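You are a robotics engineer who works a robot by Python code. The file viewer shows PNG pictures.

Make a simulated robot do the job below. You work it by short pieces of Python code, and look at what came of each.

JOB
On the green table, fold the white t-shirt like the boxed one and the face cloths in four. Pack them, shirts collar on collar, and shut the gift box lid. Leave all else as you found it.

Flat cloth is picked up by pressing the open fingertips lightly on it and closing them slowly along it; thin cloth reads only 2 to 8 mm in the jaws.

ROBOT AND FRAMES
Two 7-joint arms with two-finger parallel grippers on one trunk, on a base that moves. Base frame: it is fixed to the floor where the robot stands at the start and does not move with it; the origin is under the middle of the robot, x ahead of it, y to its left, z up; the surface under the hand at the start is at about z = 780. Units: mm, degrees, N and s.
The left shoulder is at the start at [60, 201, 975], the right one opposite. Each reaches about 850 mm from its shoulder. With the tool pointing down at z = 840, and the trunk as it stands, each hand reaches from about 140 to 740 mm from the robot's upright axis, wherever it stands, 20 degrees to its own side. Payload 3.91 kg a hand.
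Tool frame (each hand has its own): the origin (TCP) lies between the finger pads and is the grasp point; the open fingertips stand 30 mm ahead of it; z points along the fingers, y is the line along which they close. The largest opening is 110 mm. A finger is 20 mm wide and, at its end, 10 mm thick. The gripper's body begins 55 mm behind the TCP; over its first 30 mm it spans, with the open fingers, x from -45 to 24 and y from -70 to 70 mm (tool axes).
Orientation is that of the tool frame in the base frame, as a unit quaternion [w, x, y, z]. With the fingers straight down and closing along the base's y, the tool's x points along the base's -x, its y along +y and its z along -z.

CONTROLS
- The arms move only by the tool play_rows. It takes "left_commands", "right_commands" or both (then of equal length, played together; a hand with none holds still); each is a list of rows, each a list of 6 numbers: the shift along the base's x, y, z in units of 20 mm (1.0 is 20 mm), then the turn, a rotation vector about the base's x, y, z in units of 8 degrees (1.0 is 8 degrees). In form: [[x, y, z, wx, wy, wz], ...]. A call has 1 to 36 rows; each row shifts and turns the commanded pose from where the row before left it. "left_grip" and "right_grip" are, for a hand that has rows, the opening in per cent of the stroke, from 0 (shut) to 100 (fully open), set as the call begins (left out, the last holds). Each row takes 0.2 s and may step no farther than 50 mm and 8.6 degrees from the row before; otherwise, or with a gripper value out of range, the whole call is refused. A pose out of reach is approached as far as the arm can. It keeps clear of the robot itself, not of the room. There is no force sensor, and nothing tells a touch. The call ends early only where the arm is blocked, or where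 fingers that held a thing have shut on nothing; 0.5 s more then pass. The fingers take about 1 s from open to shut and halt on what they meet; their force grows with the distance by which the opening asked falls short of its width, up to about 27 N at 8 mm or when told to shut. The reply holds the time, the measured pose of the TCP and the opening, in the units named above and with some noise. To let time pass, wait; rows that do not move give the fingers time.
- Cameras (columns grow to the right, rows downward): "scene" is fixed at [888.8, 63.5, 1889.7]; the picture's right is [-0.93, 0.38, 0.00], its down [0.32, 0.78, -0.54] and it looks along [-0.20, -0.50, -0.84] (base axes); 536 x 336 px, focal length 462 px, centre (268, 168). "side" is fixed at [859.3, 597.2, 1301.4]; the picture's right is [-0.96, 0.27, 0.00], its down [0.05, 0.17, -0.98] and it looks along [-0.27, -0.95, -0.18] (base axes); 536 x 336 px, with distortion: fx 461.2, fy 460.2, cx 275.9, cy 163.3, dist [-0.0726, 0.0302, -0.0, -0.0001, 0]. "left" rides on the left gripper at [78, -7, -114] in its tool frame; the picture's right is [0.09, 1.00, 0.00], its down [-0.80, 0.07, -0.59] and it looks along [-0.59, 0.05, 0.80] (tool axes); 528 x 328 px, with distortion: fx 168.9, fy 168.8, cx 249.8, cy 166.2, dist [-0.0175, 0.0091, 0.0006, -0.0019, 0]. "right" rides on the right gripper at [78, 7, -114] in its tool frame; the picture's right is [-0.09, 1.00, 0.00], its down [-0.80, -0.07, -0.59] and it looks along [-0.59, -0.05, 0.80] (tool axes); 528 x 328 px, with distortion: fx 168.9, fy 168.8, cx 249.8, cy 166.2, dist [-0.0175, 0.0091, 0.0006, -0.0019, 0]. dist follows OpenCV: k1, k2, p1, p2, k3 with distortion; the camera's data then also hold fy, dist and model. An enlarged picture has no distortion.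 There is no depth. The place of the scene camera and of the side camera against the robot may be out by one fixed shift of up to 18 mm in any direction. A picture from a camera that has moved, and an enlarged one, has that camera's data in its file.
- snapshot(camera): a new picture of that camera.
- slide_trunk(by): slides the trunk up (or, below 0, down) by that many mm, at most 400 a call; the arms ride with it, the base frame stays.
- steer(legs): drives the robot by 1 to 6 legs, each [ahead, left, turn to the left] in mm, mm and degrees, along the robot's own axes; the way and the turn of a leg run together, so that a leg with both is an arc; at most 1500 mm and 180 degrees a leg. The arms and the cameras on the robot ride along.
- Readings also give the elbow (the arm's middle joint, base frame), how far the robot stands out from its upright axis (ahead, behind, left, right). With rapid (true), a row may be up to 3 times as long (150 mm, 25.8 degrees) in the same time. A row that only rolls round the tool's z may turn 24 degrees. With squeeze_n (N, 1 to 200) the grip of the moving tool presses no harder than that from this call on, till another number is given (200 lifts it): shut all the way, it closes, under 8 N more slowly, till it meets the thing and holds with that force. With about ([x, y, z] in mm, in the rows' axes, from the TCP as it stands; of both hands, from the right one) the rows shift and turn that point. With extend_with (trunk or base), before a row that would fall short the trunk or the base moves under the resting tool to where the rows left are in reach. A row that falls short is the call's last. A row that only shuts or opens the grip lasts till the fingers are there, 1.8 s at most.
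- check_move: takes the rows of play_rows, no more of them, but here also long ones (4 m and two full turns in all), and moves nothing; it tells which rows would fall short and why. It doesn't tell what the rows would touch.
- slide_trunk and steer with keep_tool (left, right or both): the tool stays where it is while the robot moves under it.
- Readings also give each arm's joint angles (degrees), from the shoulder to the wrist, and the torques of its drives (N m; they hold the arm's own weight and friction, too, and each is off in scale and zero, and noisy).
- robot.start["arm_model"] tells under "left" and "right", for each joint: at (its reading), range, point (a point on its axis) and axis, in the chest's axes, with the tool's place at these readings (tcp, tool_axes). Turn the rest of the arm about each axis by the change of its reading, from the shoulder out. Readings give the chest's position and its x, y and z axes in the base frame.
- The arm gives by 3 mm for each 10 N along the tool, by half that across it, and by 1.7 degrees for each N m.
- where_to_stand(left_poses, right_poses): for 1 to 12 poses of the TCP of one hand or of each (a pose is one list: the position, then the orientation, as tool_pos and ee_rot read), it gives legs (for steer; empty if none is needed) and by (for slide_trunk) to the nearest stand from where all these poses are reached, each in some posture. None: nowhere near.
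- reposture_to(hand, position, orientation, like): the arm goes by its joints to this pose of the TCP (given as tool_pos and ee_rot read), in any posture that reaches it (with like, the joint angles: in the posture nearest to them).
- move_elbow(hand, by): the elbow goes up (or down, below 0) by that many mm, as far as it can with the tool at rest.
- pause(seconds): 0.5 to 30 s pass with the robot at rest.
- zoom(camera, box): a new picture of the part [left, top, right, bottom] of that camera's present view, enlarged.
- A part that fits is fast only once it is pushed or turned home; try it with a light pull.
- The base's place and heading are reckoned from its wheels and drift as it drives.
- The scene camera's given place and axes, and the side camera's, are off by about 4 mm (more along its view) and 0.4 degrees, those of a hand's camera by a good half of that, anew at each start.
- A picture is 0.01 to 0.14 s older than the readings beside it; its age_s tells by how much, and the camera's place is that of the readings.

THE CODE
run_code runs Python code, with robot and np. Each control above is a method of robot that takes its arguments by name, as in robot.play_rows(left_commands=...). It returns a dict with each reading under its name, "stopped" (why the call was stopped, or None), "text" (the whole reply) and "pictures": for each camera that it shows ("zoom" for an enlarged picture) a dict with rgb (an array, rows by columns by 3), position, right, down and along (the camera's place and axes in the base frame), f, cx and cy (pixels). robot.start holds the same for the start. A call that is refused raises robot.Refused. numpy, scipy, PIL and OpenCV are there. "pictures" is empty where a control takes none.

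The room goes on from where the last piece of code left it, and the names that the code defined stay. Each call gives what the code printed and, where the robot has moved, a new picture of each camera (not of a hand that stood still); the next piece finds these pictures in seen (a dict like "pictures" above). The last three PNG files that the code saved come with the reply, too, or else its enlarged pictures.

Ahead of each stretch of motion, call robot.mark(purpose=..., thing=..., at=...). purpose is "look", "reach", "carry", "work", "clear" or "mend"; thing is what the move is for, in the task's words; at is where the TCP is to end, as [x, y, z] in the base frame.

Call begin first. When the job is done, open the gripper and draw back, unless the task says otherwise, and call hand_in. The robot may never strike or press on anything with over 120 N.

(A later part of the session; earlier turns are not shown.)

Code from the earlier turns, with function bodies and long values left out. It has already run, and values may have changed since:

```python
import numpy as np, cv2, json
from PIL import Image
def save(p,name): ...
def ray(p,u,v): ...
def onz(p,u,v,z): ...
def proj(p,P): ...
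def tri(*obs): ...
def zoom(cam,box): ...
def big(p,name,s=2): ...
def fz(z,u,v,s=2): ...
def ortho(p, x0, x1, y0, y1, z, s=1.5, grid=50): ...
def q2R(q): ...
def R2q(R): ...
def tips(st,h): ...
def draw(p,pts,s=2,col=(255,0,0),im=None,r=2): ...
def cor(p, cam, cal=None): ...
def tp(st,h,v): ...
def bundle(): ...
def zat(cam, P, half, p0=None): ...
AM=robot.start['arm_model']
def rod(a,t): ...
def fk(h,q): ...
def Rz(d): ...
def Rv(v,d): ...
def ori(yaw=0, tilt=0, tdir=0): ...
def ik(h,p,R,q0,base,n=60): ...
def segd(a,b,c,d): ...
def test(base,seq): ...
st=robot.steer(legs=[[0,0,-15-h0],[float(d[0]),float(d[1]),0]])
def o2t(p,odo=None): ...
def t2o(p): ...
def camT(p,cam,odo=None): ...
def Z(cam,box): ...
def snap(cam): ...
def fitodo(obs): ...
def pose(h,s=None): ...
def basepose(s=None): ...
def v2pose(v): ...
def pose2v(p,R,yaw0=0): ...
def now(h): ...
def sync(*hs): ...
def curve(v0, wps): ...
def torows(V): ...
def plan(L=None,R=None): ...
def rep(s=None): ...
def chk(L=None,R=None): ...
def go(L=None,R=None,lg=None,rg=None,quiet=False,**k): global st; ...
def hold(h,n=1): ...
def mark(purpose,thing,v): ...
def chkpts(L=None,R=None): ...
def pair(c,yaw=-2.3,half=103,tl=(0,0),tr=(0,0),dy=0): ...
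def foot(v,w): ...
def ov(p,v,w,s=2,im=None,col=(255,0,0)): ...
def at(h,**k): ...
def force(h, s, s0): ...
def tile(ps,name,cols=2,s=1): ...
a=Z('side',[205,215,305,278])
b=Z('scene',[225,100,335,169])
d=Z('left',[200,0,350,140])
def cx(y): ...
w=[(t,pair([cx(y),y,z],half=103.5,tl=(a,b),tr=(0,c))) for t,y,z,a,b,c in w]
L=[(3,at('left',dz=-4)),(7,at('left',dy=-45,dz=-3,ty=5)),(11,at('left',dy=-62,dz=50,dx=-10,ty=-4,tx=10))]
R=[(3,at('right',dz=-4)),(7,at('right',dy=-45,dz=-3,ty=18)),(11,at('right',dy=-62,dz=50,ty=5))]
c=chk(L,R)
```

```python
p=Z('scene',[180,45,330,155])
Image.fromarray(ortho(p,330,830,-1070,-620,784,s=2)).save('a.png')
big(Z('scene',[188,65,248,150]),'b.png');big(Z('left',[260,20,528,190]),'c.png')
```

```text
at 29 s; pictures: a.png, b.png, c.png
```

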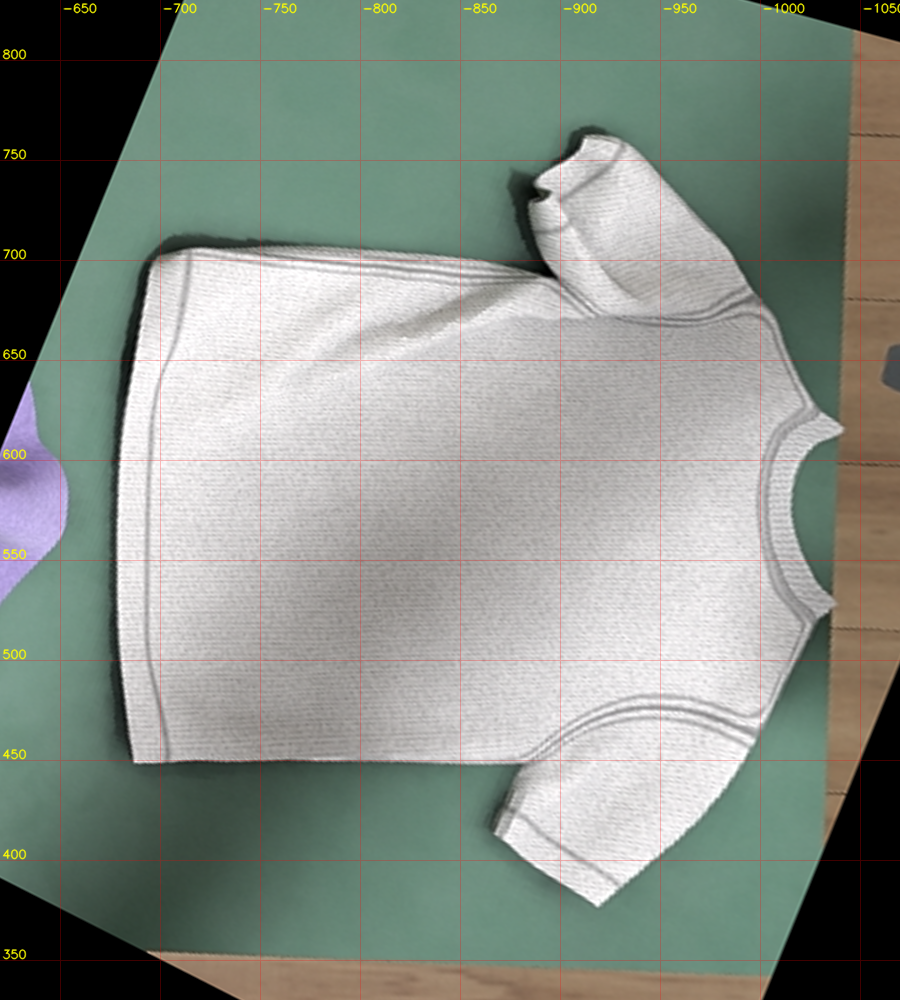

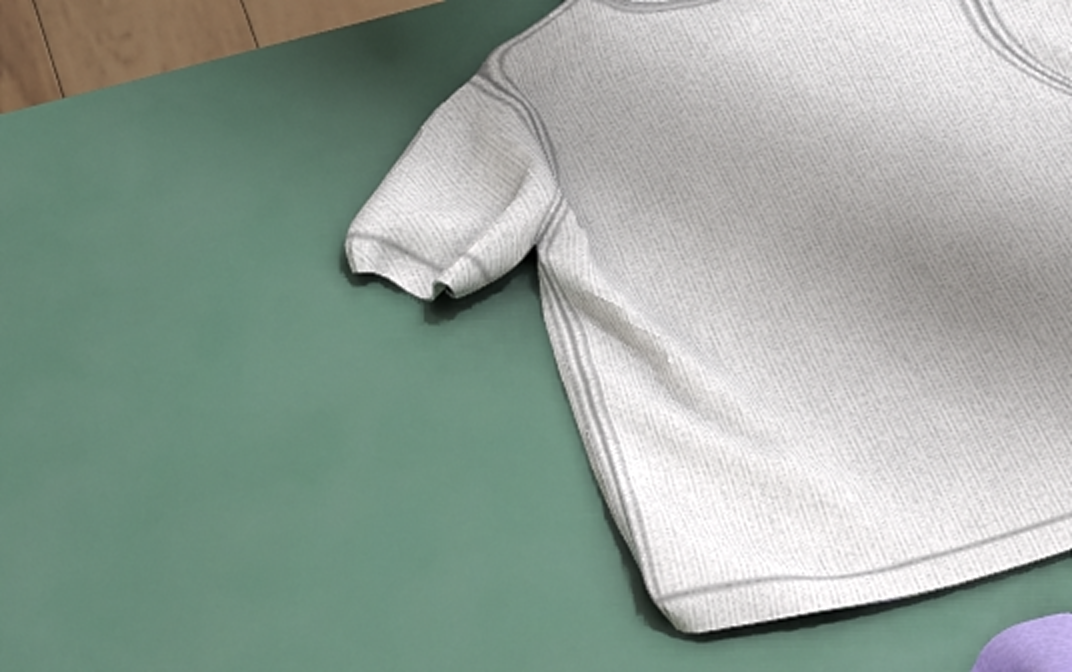

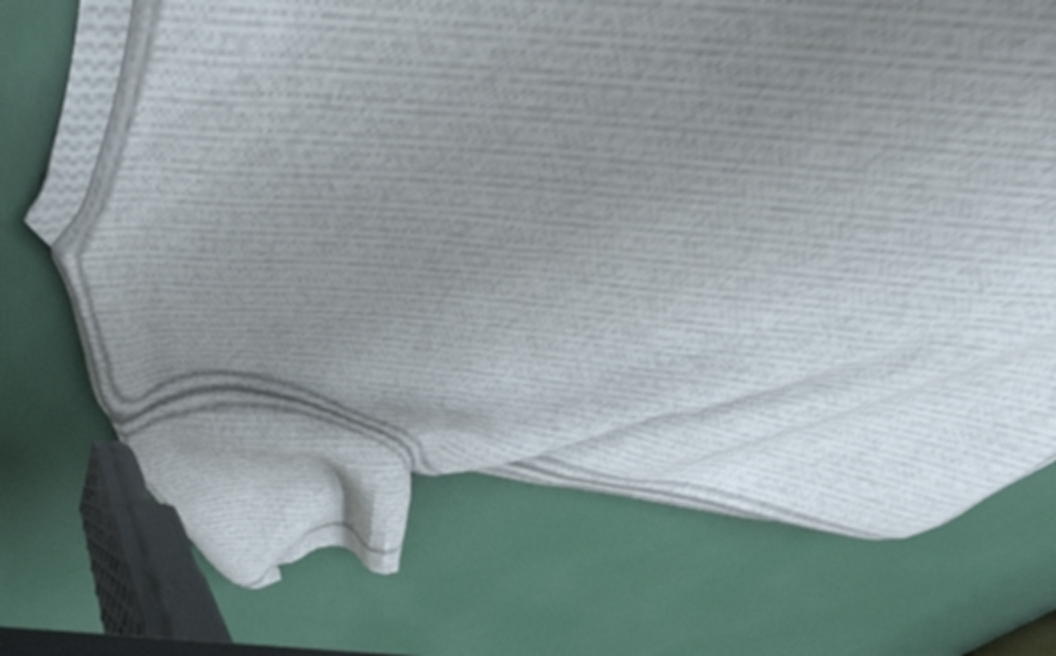

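```python
gL=np.array([692,-704,818,-92,0,0]); gR=np.array([738,-914,822,88,0,0])
L=[(7,[685,-860,880,-42,4,-2]),(15,gL)];R=[(8,[560,-990,875,40,0,2]),(17,gR)]
c=chk(L,R)
chkpts([L[0][1],gL,[692,-704,780,-92,0,0],[655,-703,822,-92,10,0],[625,-702,797,-92,25,0]],[R[0][1],gR,[738,-914,780,88,0,0],[645,-920,870,88,10,0],[557,-920,800,88,25,0]])
if 'every row' in c['text']:
    mark('reach','white t-shirt',gL)
    go(L,R,lg=38,rg=38)
    for h,n in(('left','a.png'),('right','b.png')):
        p=Z(h,[120,30,400,204]);v=now(h);v[2]=786; Image.fromarray(ov(p,v,38)).save(n)
```

```text
left_commands 17 max step 28.7 7.7
right_commands 17 max step 28.1 6.5
every row is in reach
every row is in reach
l tip [691.6, -703.2, 818.7, -91.9, -0.1, -0.2] off [-0.4, 0.8, 0.7] w 38.4 q [-2, 43, 2, 80, -25, 60, -61] tq [-6.46, -17.0, 2.06, -5.27]
r tip [737.4, -912.5, 823.2, 87.9, -0.1, 0.2] off [-0.6, 1.5, 1.2] w 38.1 q [-12, 79, 44, 28, -61, 90, -70] tq [-9.68, -23.52, 3.04, -2.77]
t 33.4 chest z 974.3 stopped None
at 33 s; pictures: scene, right, left, side, a.png, b.png
```

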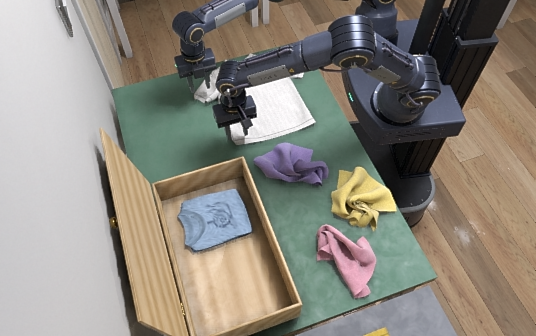

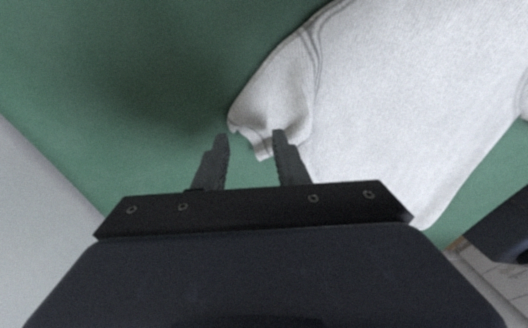

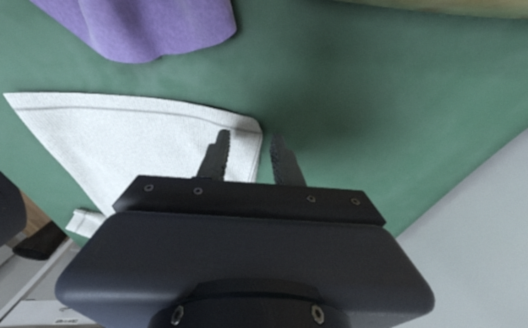

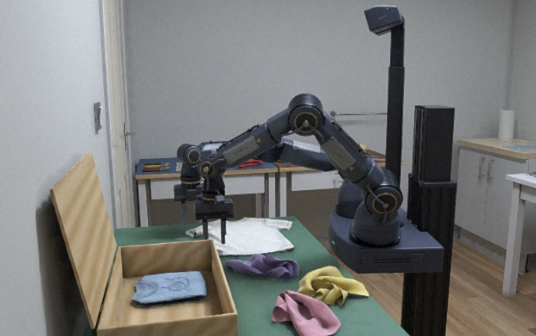

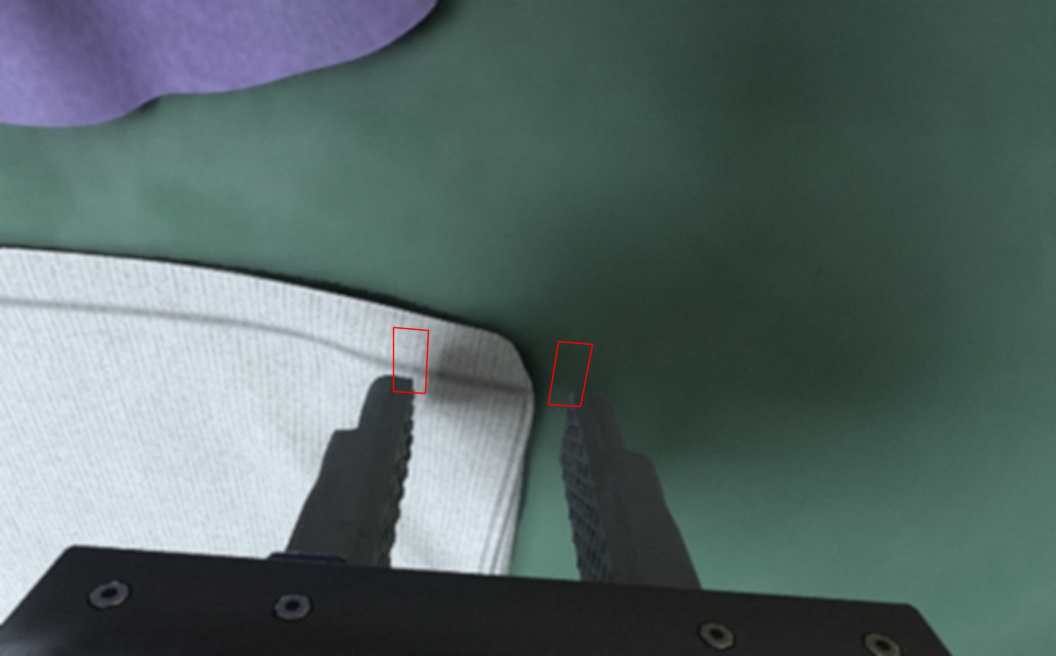

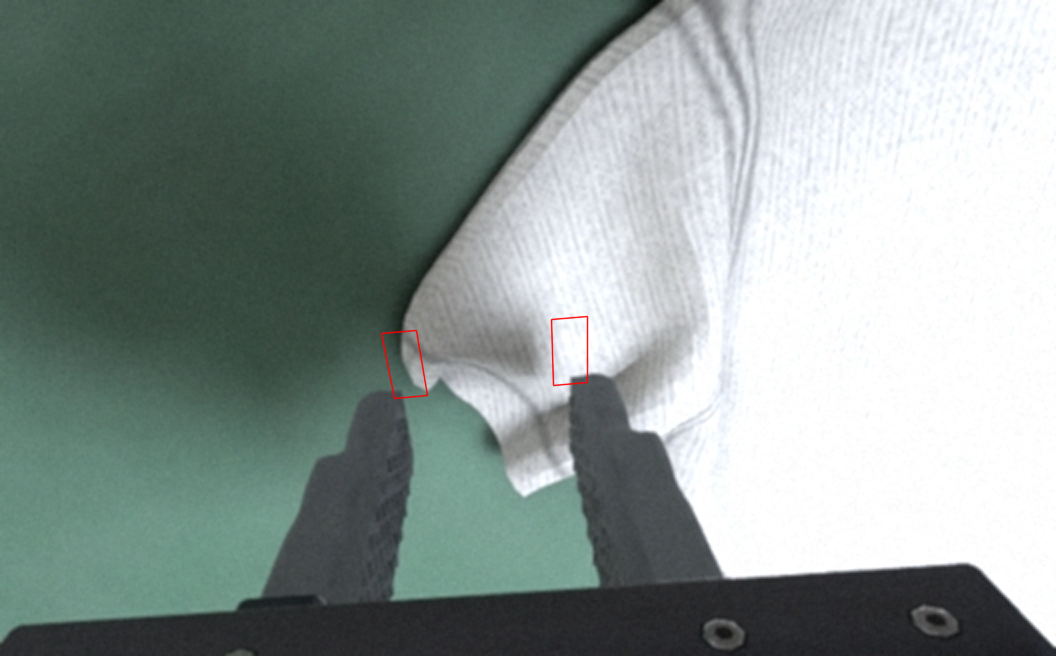

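```python
s0=st
mark('reach','white t-shirt',at('left',z=778))
go([(5,at('left',dx=-2,dy=-1,z=778.2))],[(5,at('right',dx=-1,dy=4,z=778))])
print(force('left',st,s0),force('right',st,s0))
a=Z('left',[180,90,320,177]);b=Z('right',[180,90,320,177])
mark('work','white t-shirt',at('left'))
go(hold('left',8),hold('right',8),lg=0,rg=0,squeeze_n=7)
tile([a,b,Z('left',[180,90,320,177]),Z('right',[180,90,320,177])],'a.png',s=1.3)
```

```text
l tip [689.8, -704.2, 782.1, -91.9, -0.2, -0.3] off [-0.2, 0.8, 3.9] w 38.4 q [-1, 46, 1, 81, -26, 56, -60] tq [-4.6, -13.13, 1.33, -3.79]
r tip [736.2, -908.9, 782.4, 87.9, 0.0, 0.3] off [-0.8, 1.1, 4.4] w 38.4 q [-10, 82, 42, 31, -61, 86, -68] tq [-8.9, -19.23, 2.59, -2.65]
t 34.7 chest z 974.6 stopped None
[-1.3  0.1  9. ] [-2.4 -1.   7.3]
l tip [689.3, -704.4, 782.0, -91.8, -0.2, -0.1] off [-0.7, 0.6, 3.8] w 3.4 q [-1, 47, 1, 81, -26, 56, -60] tq [-4.77, -13.38, 0.91, -3.38]
r tip [736.0, -909.0, 782.5, 87.9, 0.2, -0.0] off [-1.0, 1.0, 4.5] w 5.8 q [-10, 82, 42, 32, -61, 86, -68] tq [-8.37, -19.27, 2.48, -2.16]
t 39.3 chest z 974.4 stopped None
at 39 s; pictures: scene, right, left, side, a.png
```

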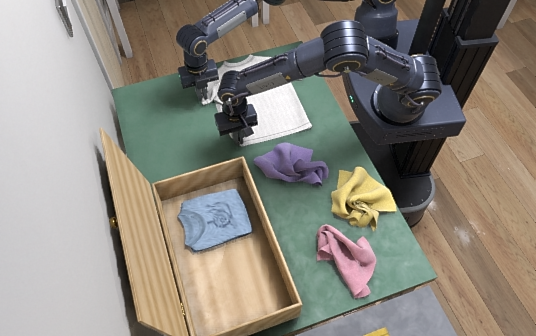

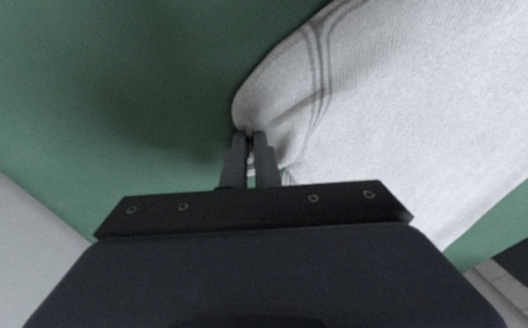

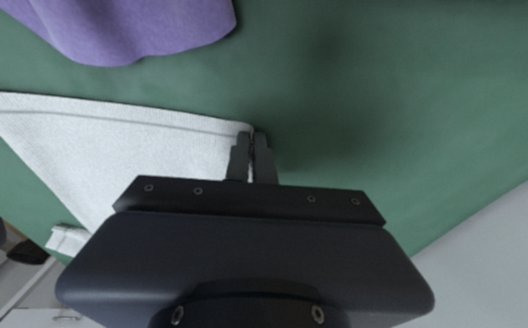

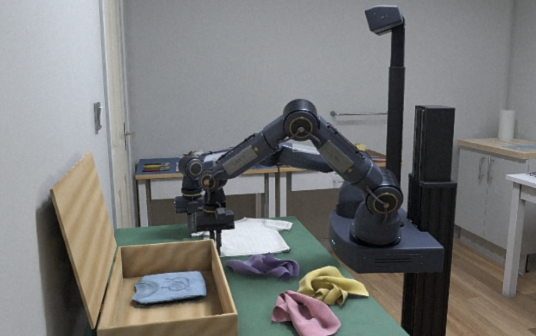

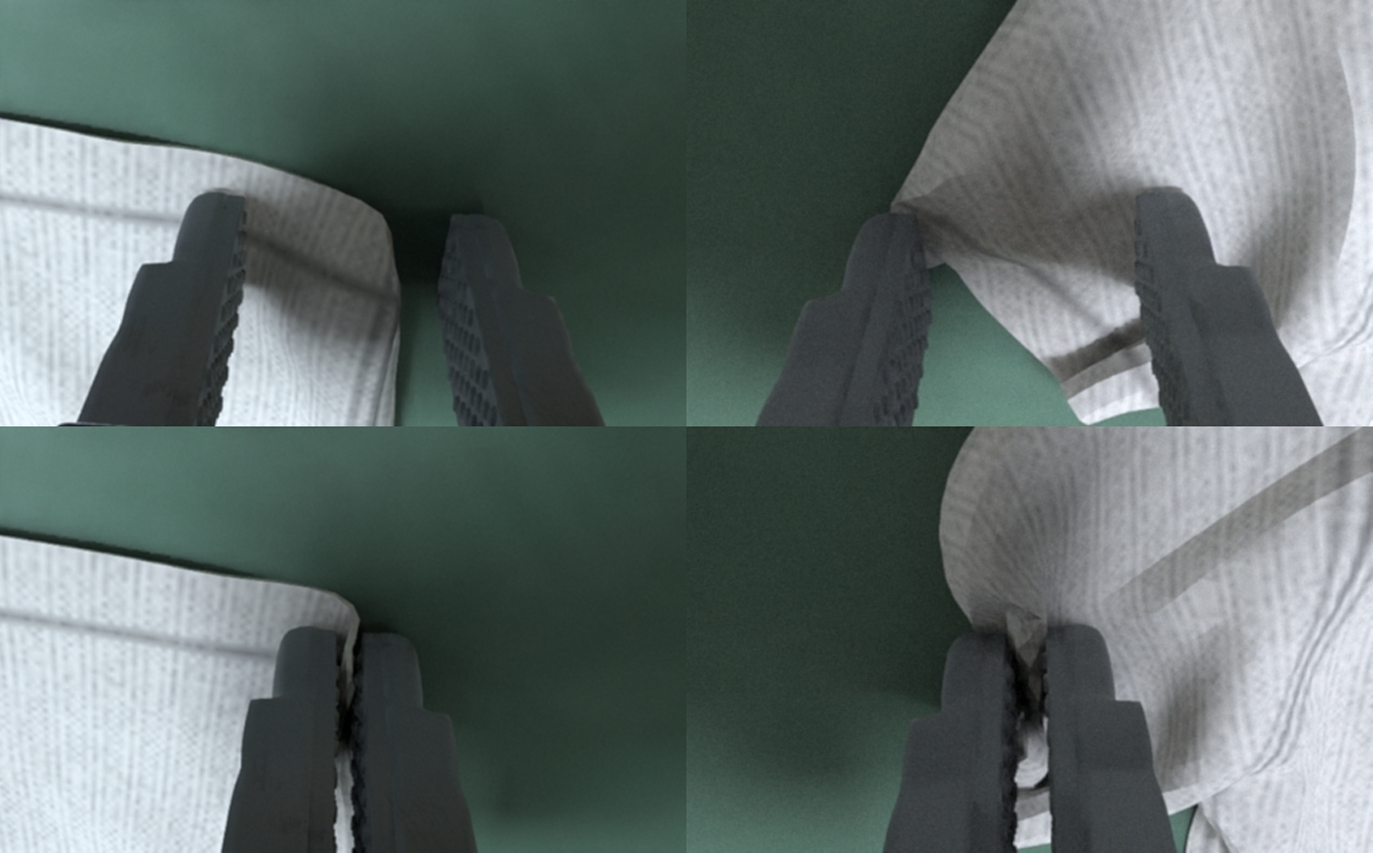

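```python
p=Z('scene',[180,45,330,155])
Image.fromarray(ortho(p,330,830,-1070,-620,783,s=2)).save('a.png')
big(Z('side',[150,190,310,280]),'b.png')
```

```text
at 39 s; pictures: a.png, b.png
```

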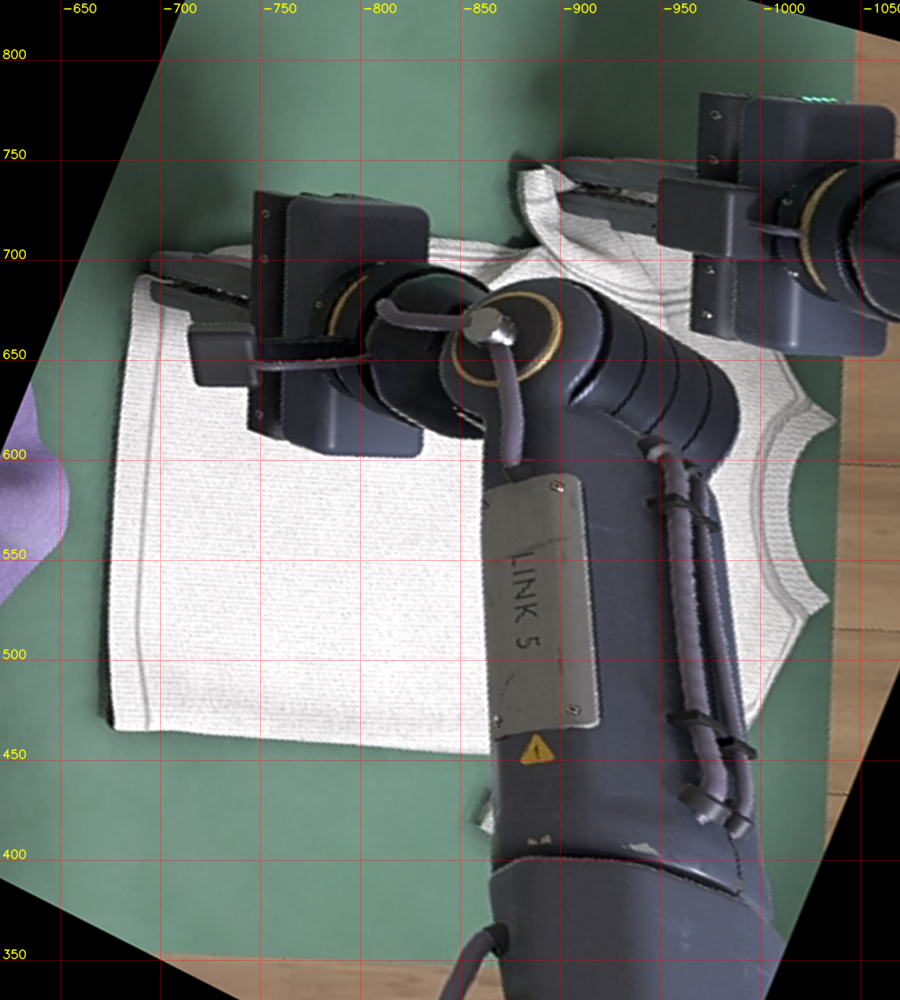

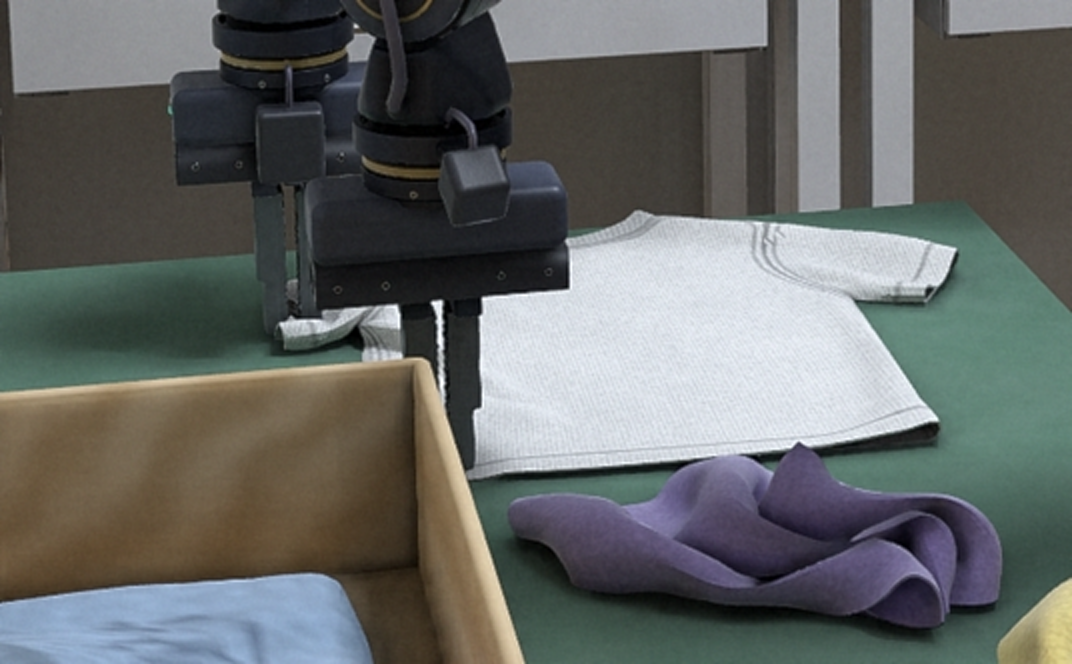

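```python
L=[(3,[686,-704,798,-92,5,0]),(7,[670,-703,810,-93,20,0]),(11,[654,-702,805,-93.5,37,-1]),(14,[646,-702,801,-93.5,45,-2])]
R=[(3,[727,-917,822,88,4,0]),(7,[660,-927,866,88,14,0]),(11,[596,-930,835,87,25,0]),(14,[573,-930,804,86.5,30,0])]
c=chk(L,R)
q0={h:np.array(st[h+'_joint angles']) for h in AM}
test(basepose(),[(str(a[0]),v2pose(a[1]),v2pose(b[1])) for a,b in zip(L,R)])
if 'every row' in c['text']:
    mark('work','white t-shirt',L[-1][1])
    go(L,R,lg=0,rg=0,squeeze_n=200)
    p=Z('scene',[180,45,330,155]);Image.fromarray(ortho(p,330,830,-1070,-620,786,s=2)).save('a.png');big(Z('side',[170,190,310,280]),'b.png')
```

```text
left_commands 14 max step 8.2 4.6
right_commands 14 max step 24.5 3.0
every row is in reach
3: l err 0 q [-3, 43, 0, 87, -28, 50, -57] r err 0 q [-7, 74, 43, 42, -61, 83, -64] gap 217
7: l err 0 q [-14, 35, -10, 104, -42, 30, -41] r err 0 q [2, 55, 45, 77, -63, 69, -48] gap 224
11: l err 0 q [-56, 56, -64, 120, -63, -14, 1] r err 0 q [7, 45, 41, 105, -78, 48, -24] gap 216
14: l err 0 q [-63, 73, -74, 127, -41, -31, -7] r err 0 q [6, 44, 36, 115, -95, 41, -6] gap 184
l tip [645.1, -702.0, 801.7, -93.5, 45.0, -2.1] off [-0.9, 0.0, 0.7] w 2.7 q [-64, 75, -76, 128, -43, -33, -3] tq [-4.21, -12.57, -4.93, -2.0]
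r tip [572.5, -929.3, 804.8, 86.8, 29.7, -0.0] off [-0.5, 0.7, 0.8] w 3.1 q [9, 45, 39, 116, -96, 44, -6] tq [-7.14, -14.27, 4.71, -3.17]
t 43.4 chest z 974.3 stopped None
at 43 s; pictures: scene, right, left, side, a.png, b.png
```

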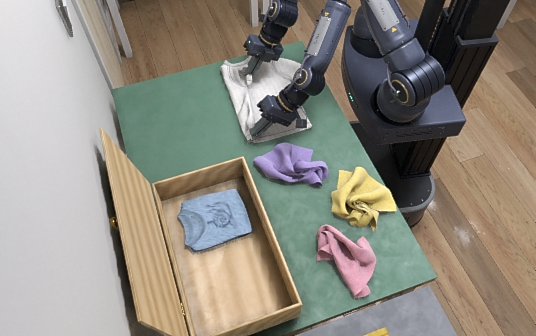

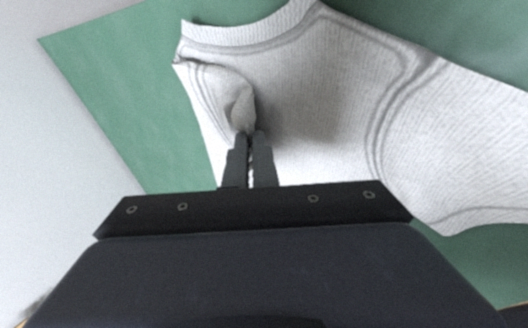

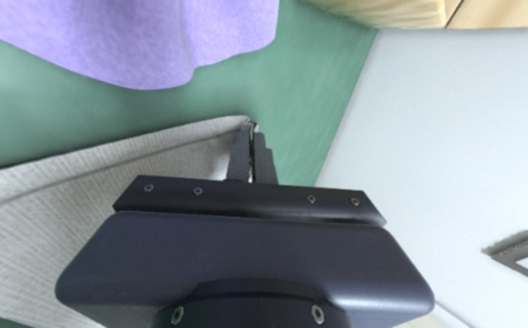

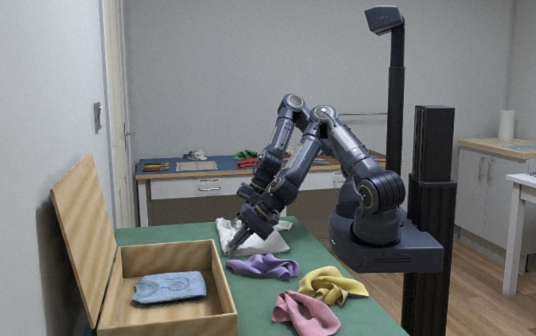

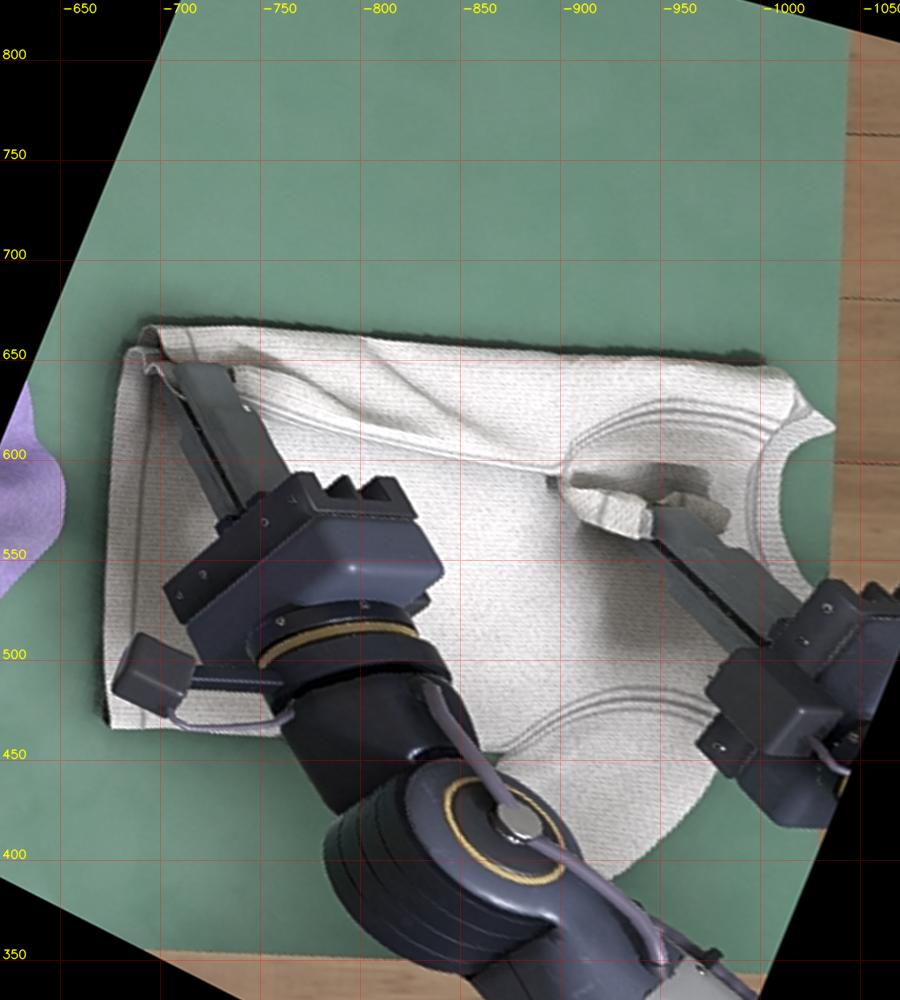

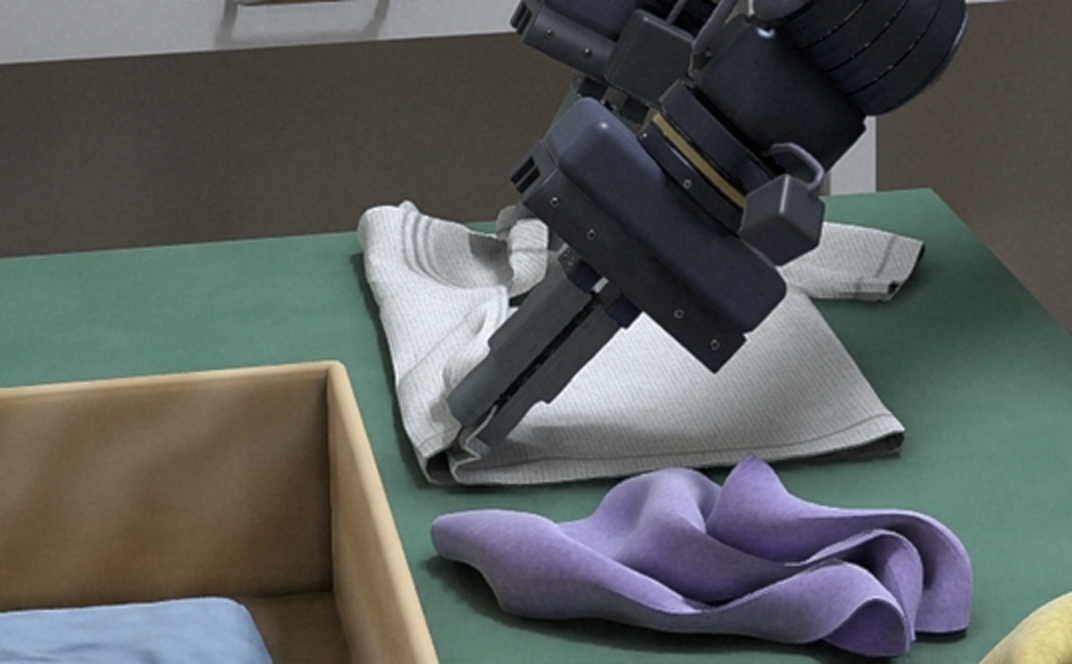

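```python
go([(2,at('left',dx=-6))],[(2,at('right',dx=-2,dz=-2))],quiet=True)
L=[(3,at('left',dx=-2,dz=1)),(7,at('left',dx=-42,dz=8,tx=40)),(12,at('left',dx=-85,dz=55,tx=22))]
R=[(3,at('right')),(7,at('right',dx=-45,dz=2,tx=22)),(12,at('right',dx=-85,dz=55,tx=10))]
c=chk(L,R)
if 'every row' in c['text']:
    mark('clear','white t-shirt',L[-1][1])
    go(L,R,lg=22,rg=38)
    p=Z('scene',[180,45,330,155]);Image.fromarray(ortho(p,330,830,-1070,-620,786,s=2)).save('a.png');big(Z('side',[170,190,310,280]),'b.png')
```

```text
left_commands 12 max step 15.8 4.6
right_commands 12 max step 16.9 2.9
every row is in reach
l tip [554.6, -701.4, 856.4, -93.6, 22.1, -2.2] off [-0.4, 0.6, 0.4] w 21.8 q [-78, 54, -87, 127, -121, -36, 56] tq [-2.81, -8.02, -3.27, -4.68]
r tip [485.3, -928.6, 858.0, 86.5, 10.0, -0.0] off [-0.7, 1.4, 1.0] w 38.1 q [14, 36, 52, 114, -58, 60, -31] tq [-6.16, -12.03, 4.51, -4.15]
t 48.4 chest z 974.9 stopped None
at 48 s; pictures: scene, right, left, side, a.png, b.png
```

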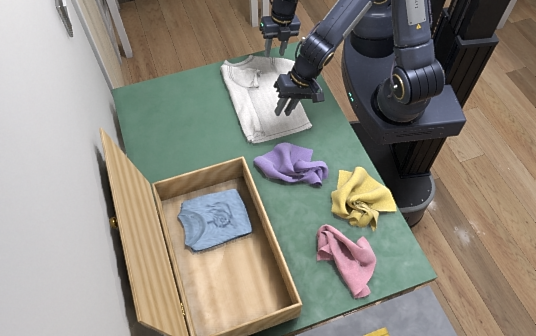

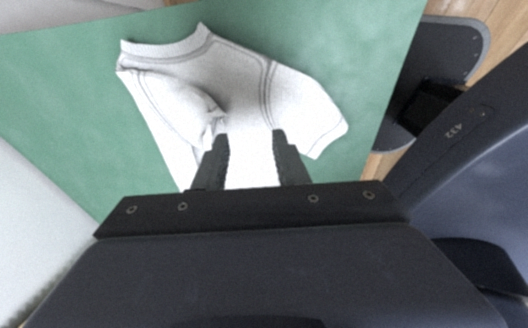

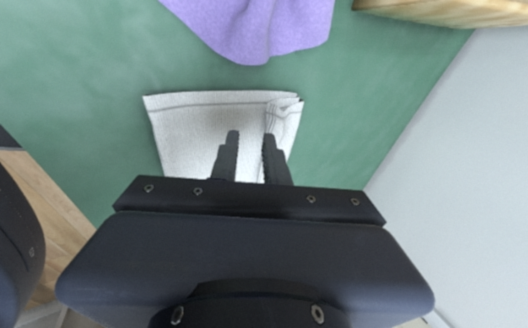

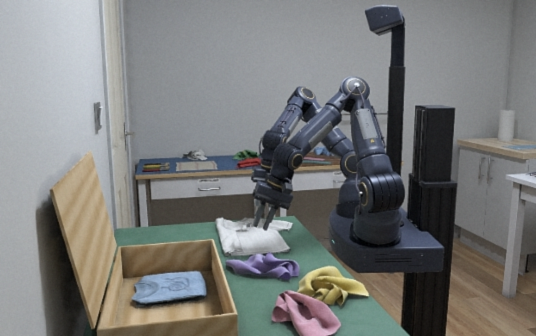

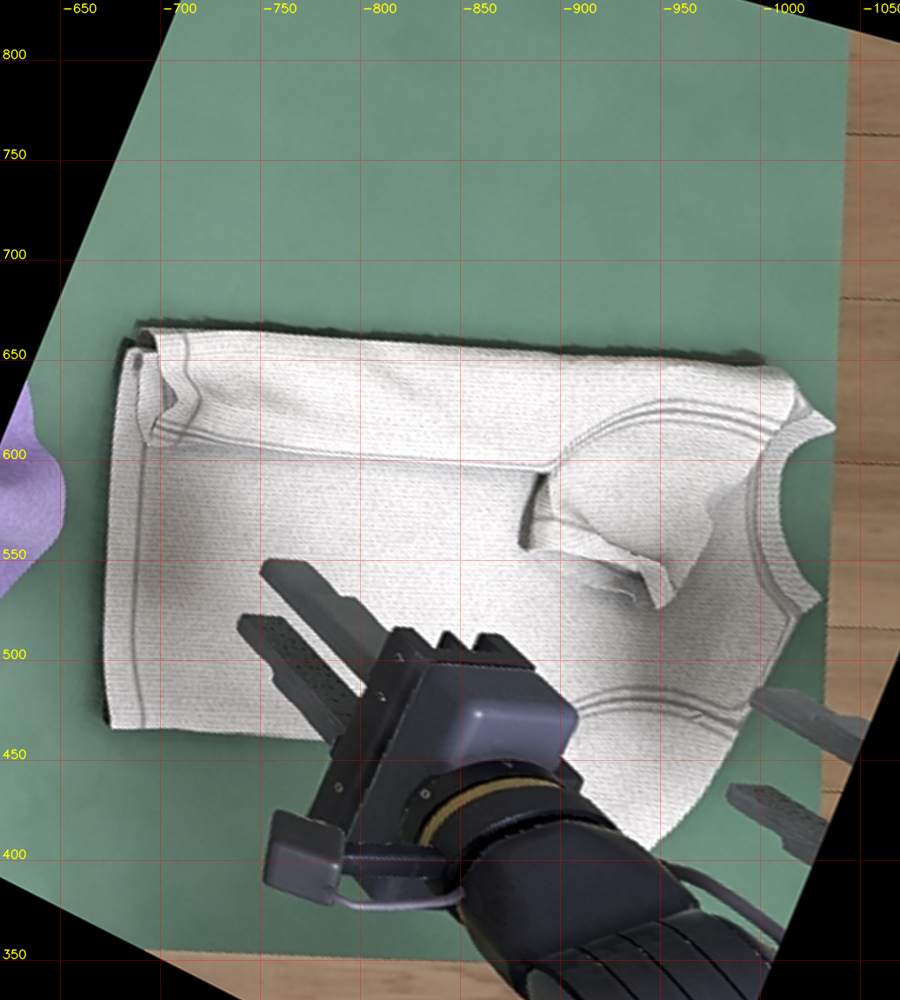

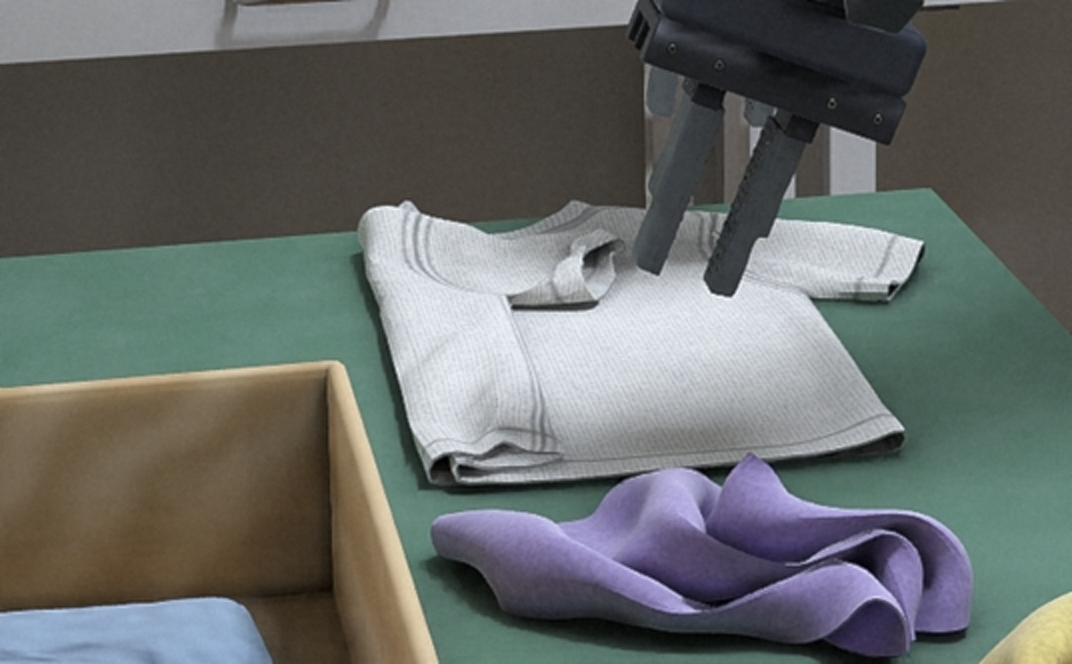

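```python
pr=Z('right',[100,10,370,178]);pl=Z('left',[130,60,330,184])
tile([ortho(pr,350,680,-1060,-800,783,s=2),ortho(pl,400,730,-860,-600,783,s=2)],'a.png')
big(pr,'b.png')
gL=np.array([482,-689,812,-93,0,0]); gR=np.array([408,-897,812,87,0,0])
L=[(5,[510,-694,845,-93,8,-1]),(10,gL)];R=[(5,[440,-910,845,87,3,0]),(10,gR)]
chk(L,R)
chkpts([L[0][1],gL,[482,-689,780,-93,0,0],[510,-690,815,-93,-15,0],[560,-692,800,-93,-35,0]],[R[0][1],gR,[408,-897,780,87,0,0],[510,-903,875,87,-10,0],[600,-910,810,87,-22,0]])
```

```text
left_commands 10 max step 10.0 3.3
right_commands 10 max step 11.3 1.7
every row is in reach
every row is in reach
at 48 s; pictures: scene, side, a.png, b.png
```

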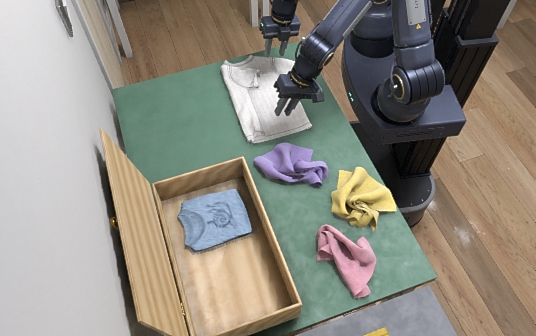

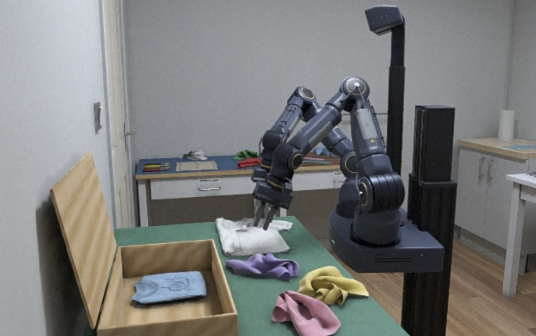

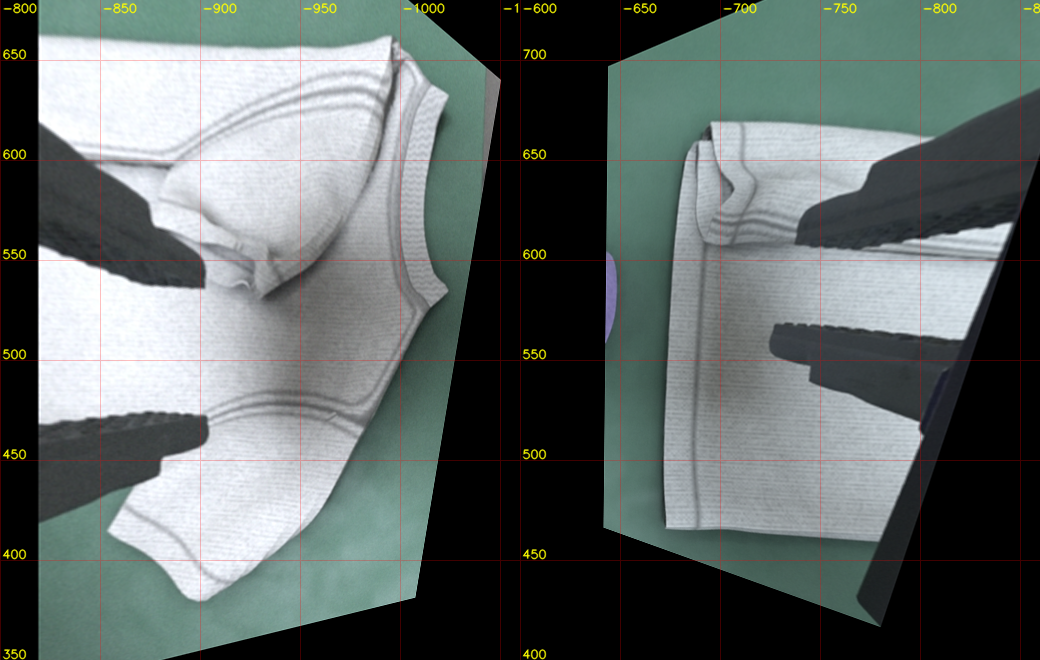

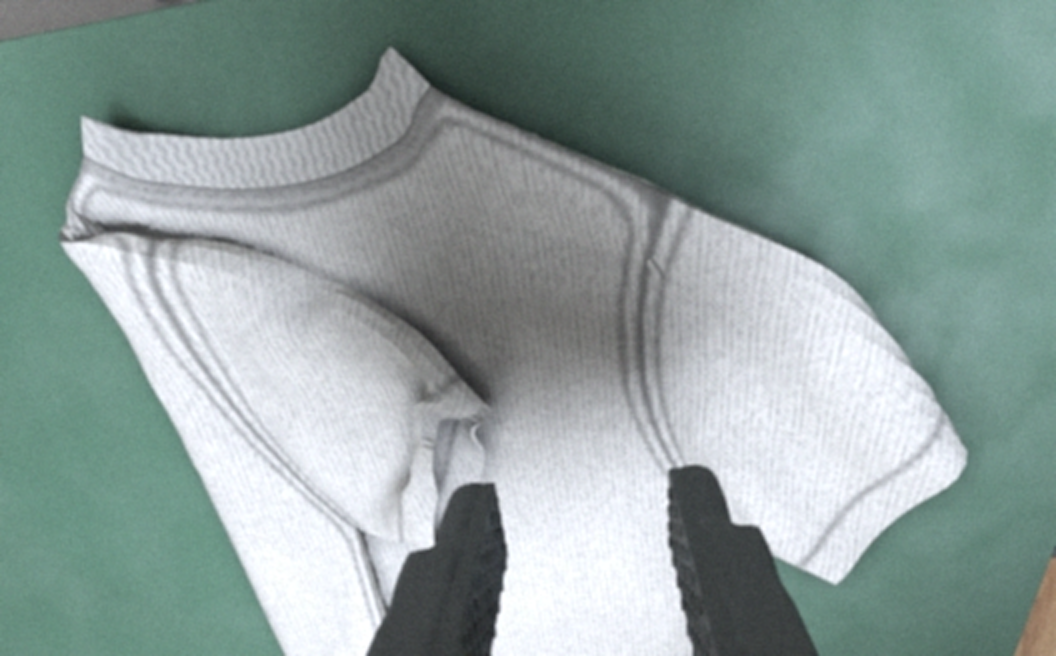

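```python
gL=np.array([481,-688,806,-93,0,0]); gR=np.array([403,-890,808,87,0,0])
L=[(5,[510,-694,840,-93,8,-1]),(9,gL)];R=[(5,[436,-905,840,87,3,0]),(9,gR)]
mark('reach','white t-shirt',gL)
go(L,R,lg=38,rg=38)
tile([ov(Z(h,[150,60,370,196]),np.r_[now(h)[:2],785,now(h)[3:]],38,s=1) for h in('left','right')],'a.png',s=1.4)
```

```text
l tip [481.0, -686.8, 806.2, -93.1, 0.2, -0.0] off [-0.0, 1.2, 0.2] w 37.7 q [-70, 58, -82, 126, -129, -52, 61] tq [-3.44, -9.9, -3.43, -3.68]
r tip [402.1, -889.2, 808.5, 86.9, 0.2, 0.1] off [-0.9, 0.8, 0.5] w 38.1 q [7, 41, 50, 124, -57, 59, -19] tq [-5.88, -12.15, 4.66, -2.62]
t 50.5 chest z 974.2 stopped None
at 51 s; pictures: scene, right, left, side, a.png
```

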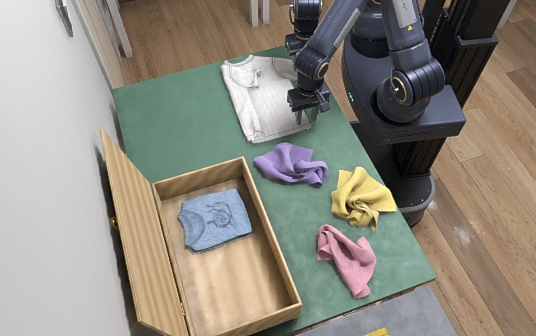

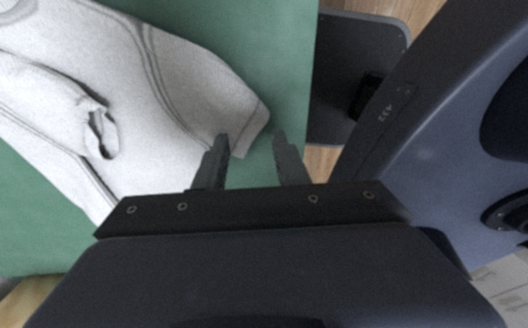

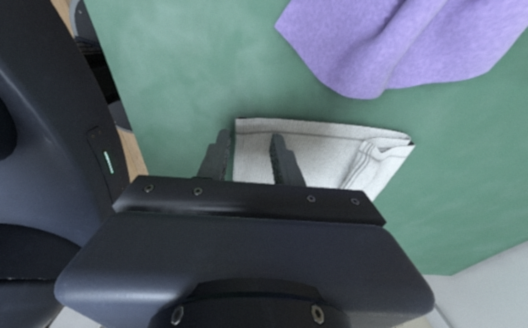

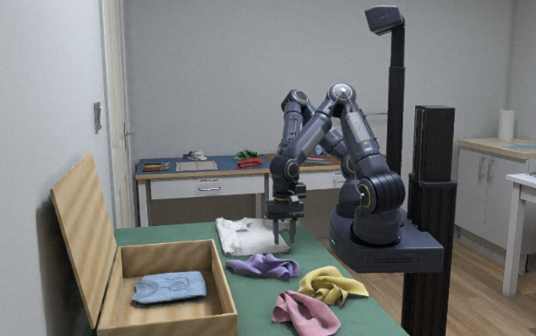

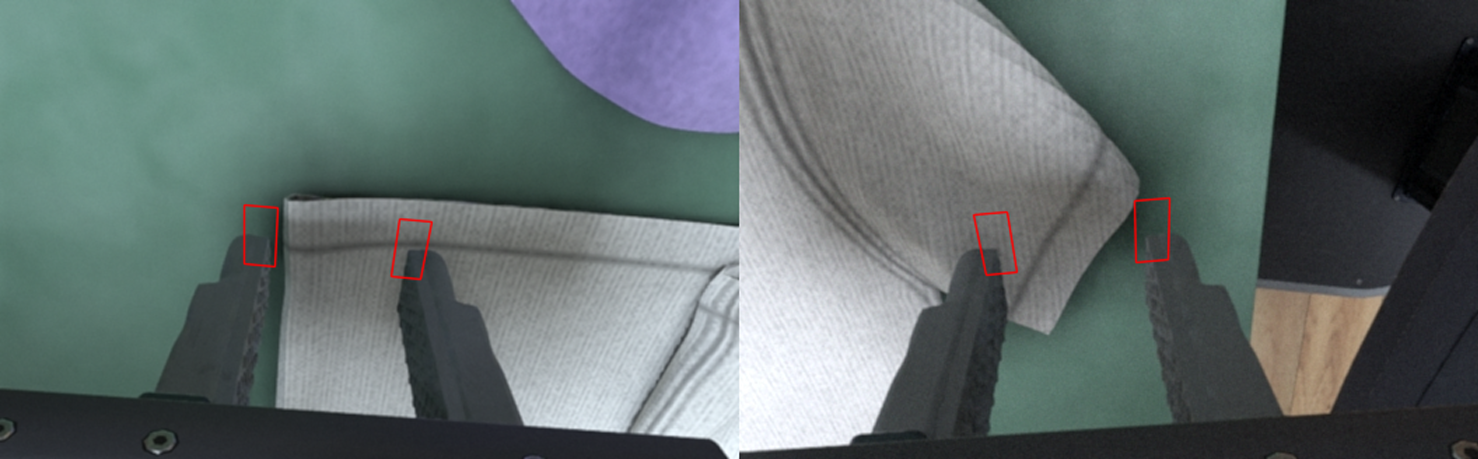

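```python
s0=st
mark('reach','white t-shirt',at('left',z=778))
go([(4,at('left',dx=-1,z=778.3))],[(4,at('right',dx=0,dy=-3,z=778))])
print(force('left',st,s0),force('right',st,s0))
a=Z('left',[180,90,320,177]);b=Z('right',[180,90,320,177])
mark('work','white t-shirt',at('left'))
go(hold('left',8),hold('right',8),lg=0,rg=0,squeeze_n=7)
tile([a,b,Z('left',[180,90,320,177]),Z('right',[180,90,320,177])],'a.png',s=1.3)
p=Z('scene',[180,45,330,155]);Image.fromarray(ortho(p,330,830,-1070,-620,786,s=2)).save('b.png')
```

```text
l tip [480.0, -686.7, 781.8, -93.1, 0.5, -0.0] off [-0.0, 1.3, 3.5] w 37.7 q [-67, 60, -77, 128, -124, -47, 58] tq [-2.91, -8.07, -1.52, -1.36]
r tip [402.4, -891.1, 781.5, 86.9, 0.6, 0.1] off [-0.6, 1.9, 3.5] w 38.1 q [6, 44, 45, 125, -62, 55, -16] tq [-4.28, -10.49, 2.63, -1.16]
t 51.7 chest z 974.8 stopped None
[ 1.5  0.2 11.2] [0.2 1.6 8.9]
l tip [481.5, -686.9, 782.0, -93.2, 0.2, -0.2] off [1.5, 1.1, 3.7] w 4.1 q [-67, 60, -77, 127, -125, -48, 58] tq [-2.5, -8.07, -1.42, -0.05]
r tip [403.2, -891.3, 781.8, 87.1, 0.3, 0.4] off [0.2, 1.7, 3.8] w 3.1 q [7, 44, 46, 125, -62, 56, -17] tq [-4.24, -10.3, 2.65, -0.81]
t 56.0 chest z 974.3 stopped None
at 56 s; pictures: scene, right, left, side, a.png, b.png
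```

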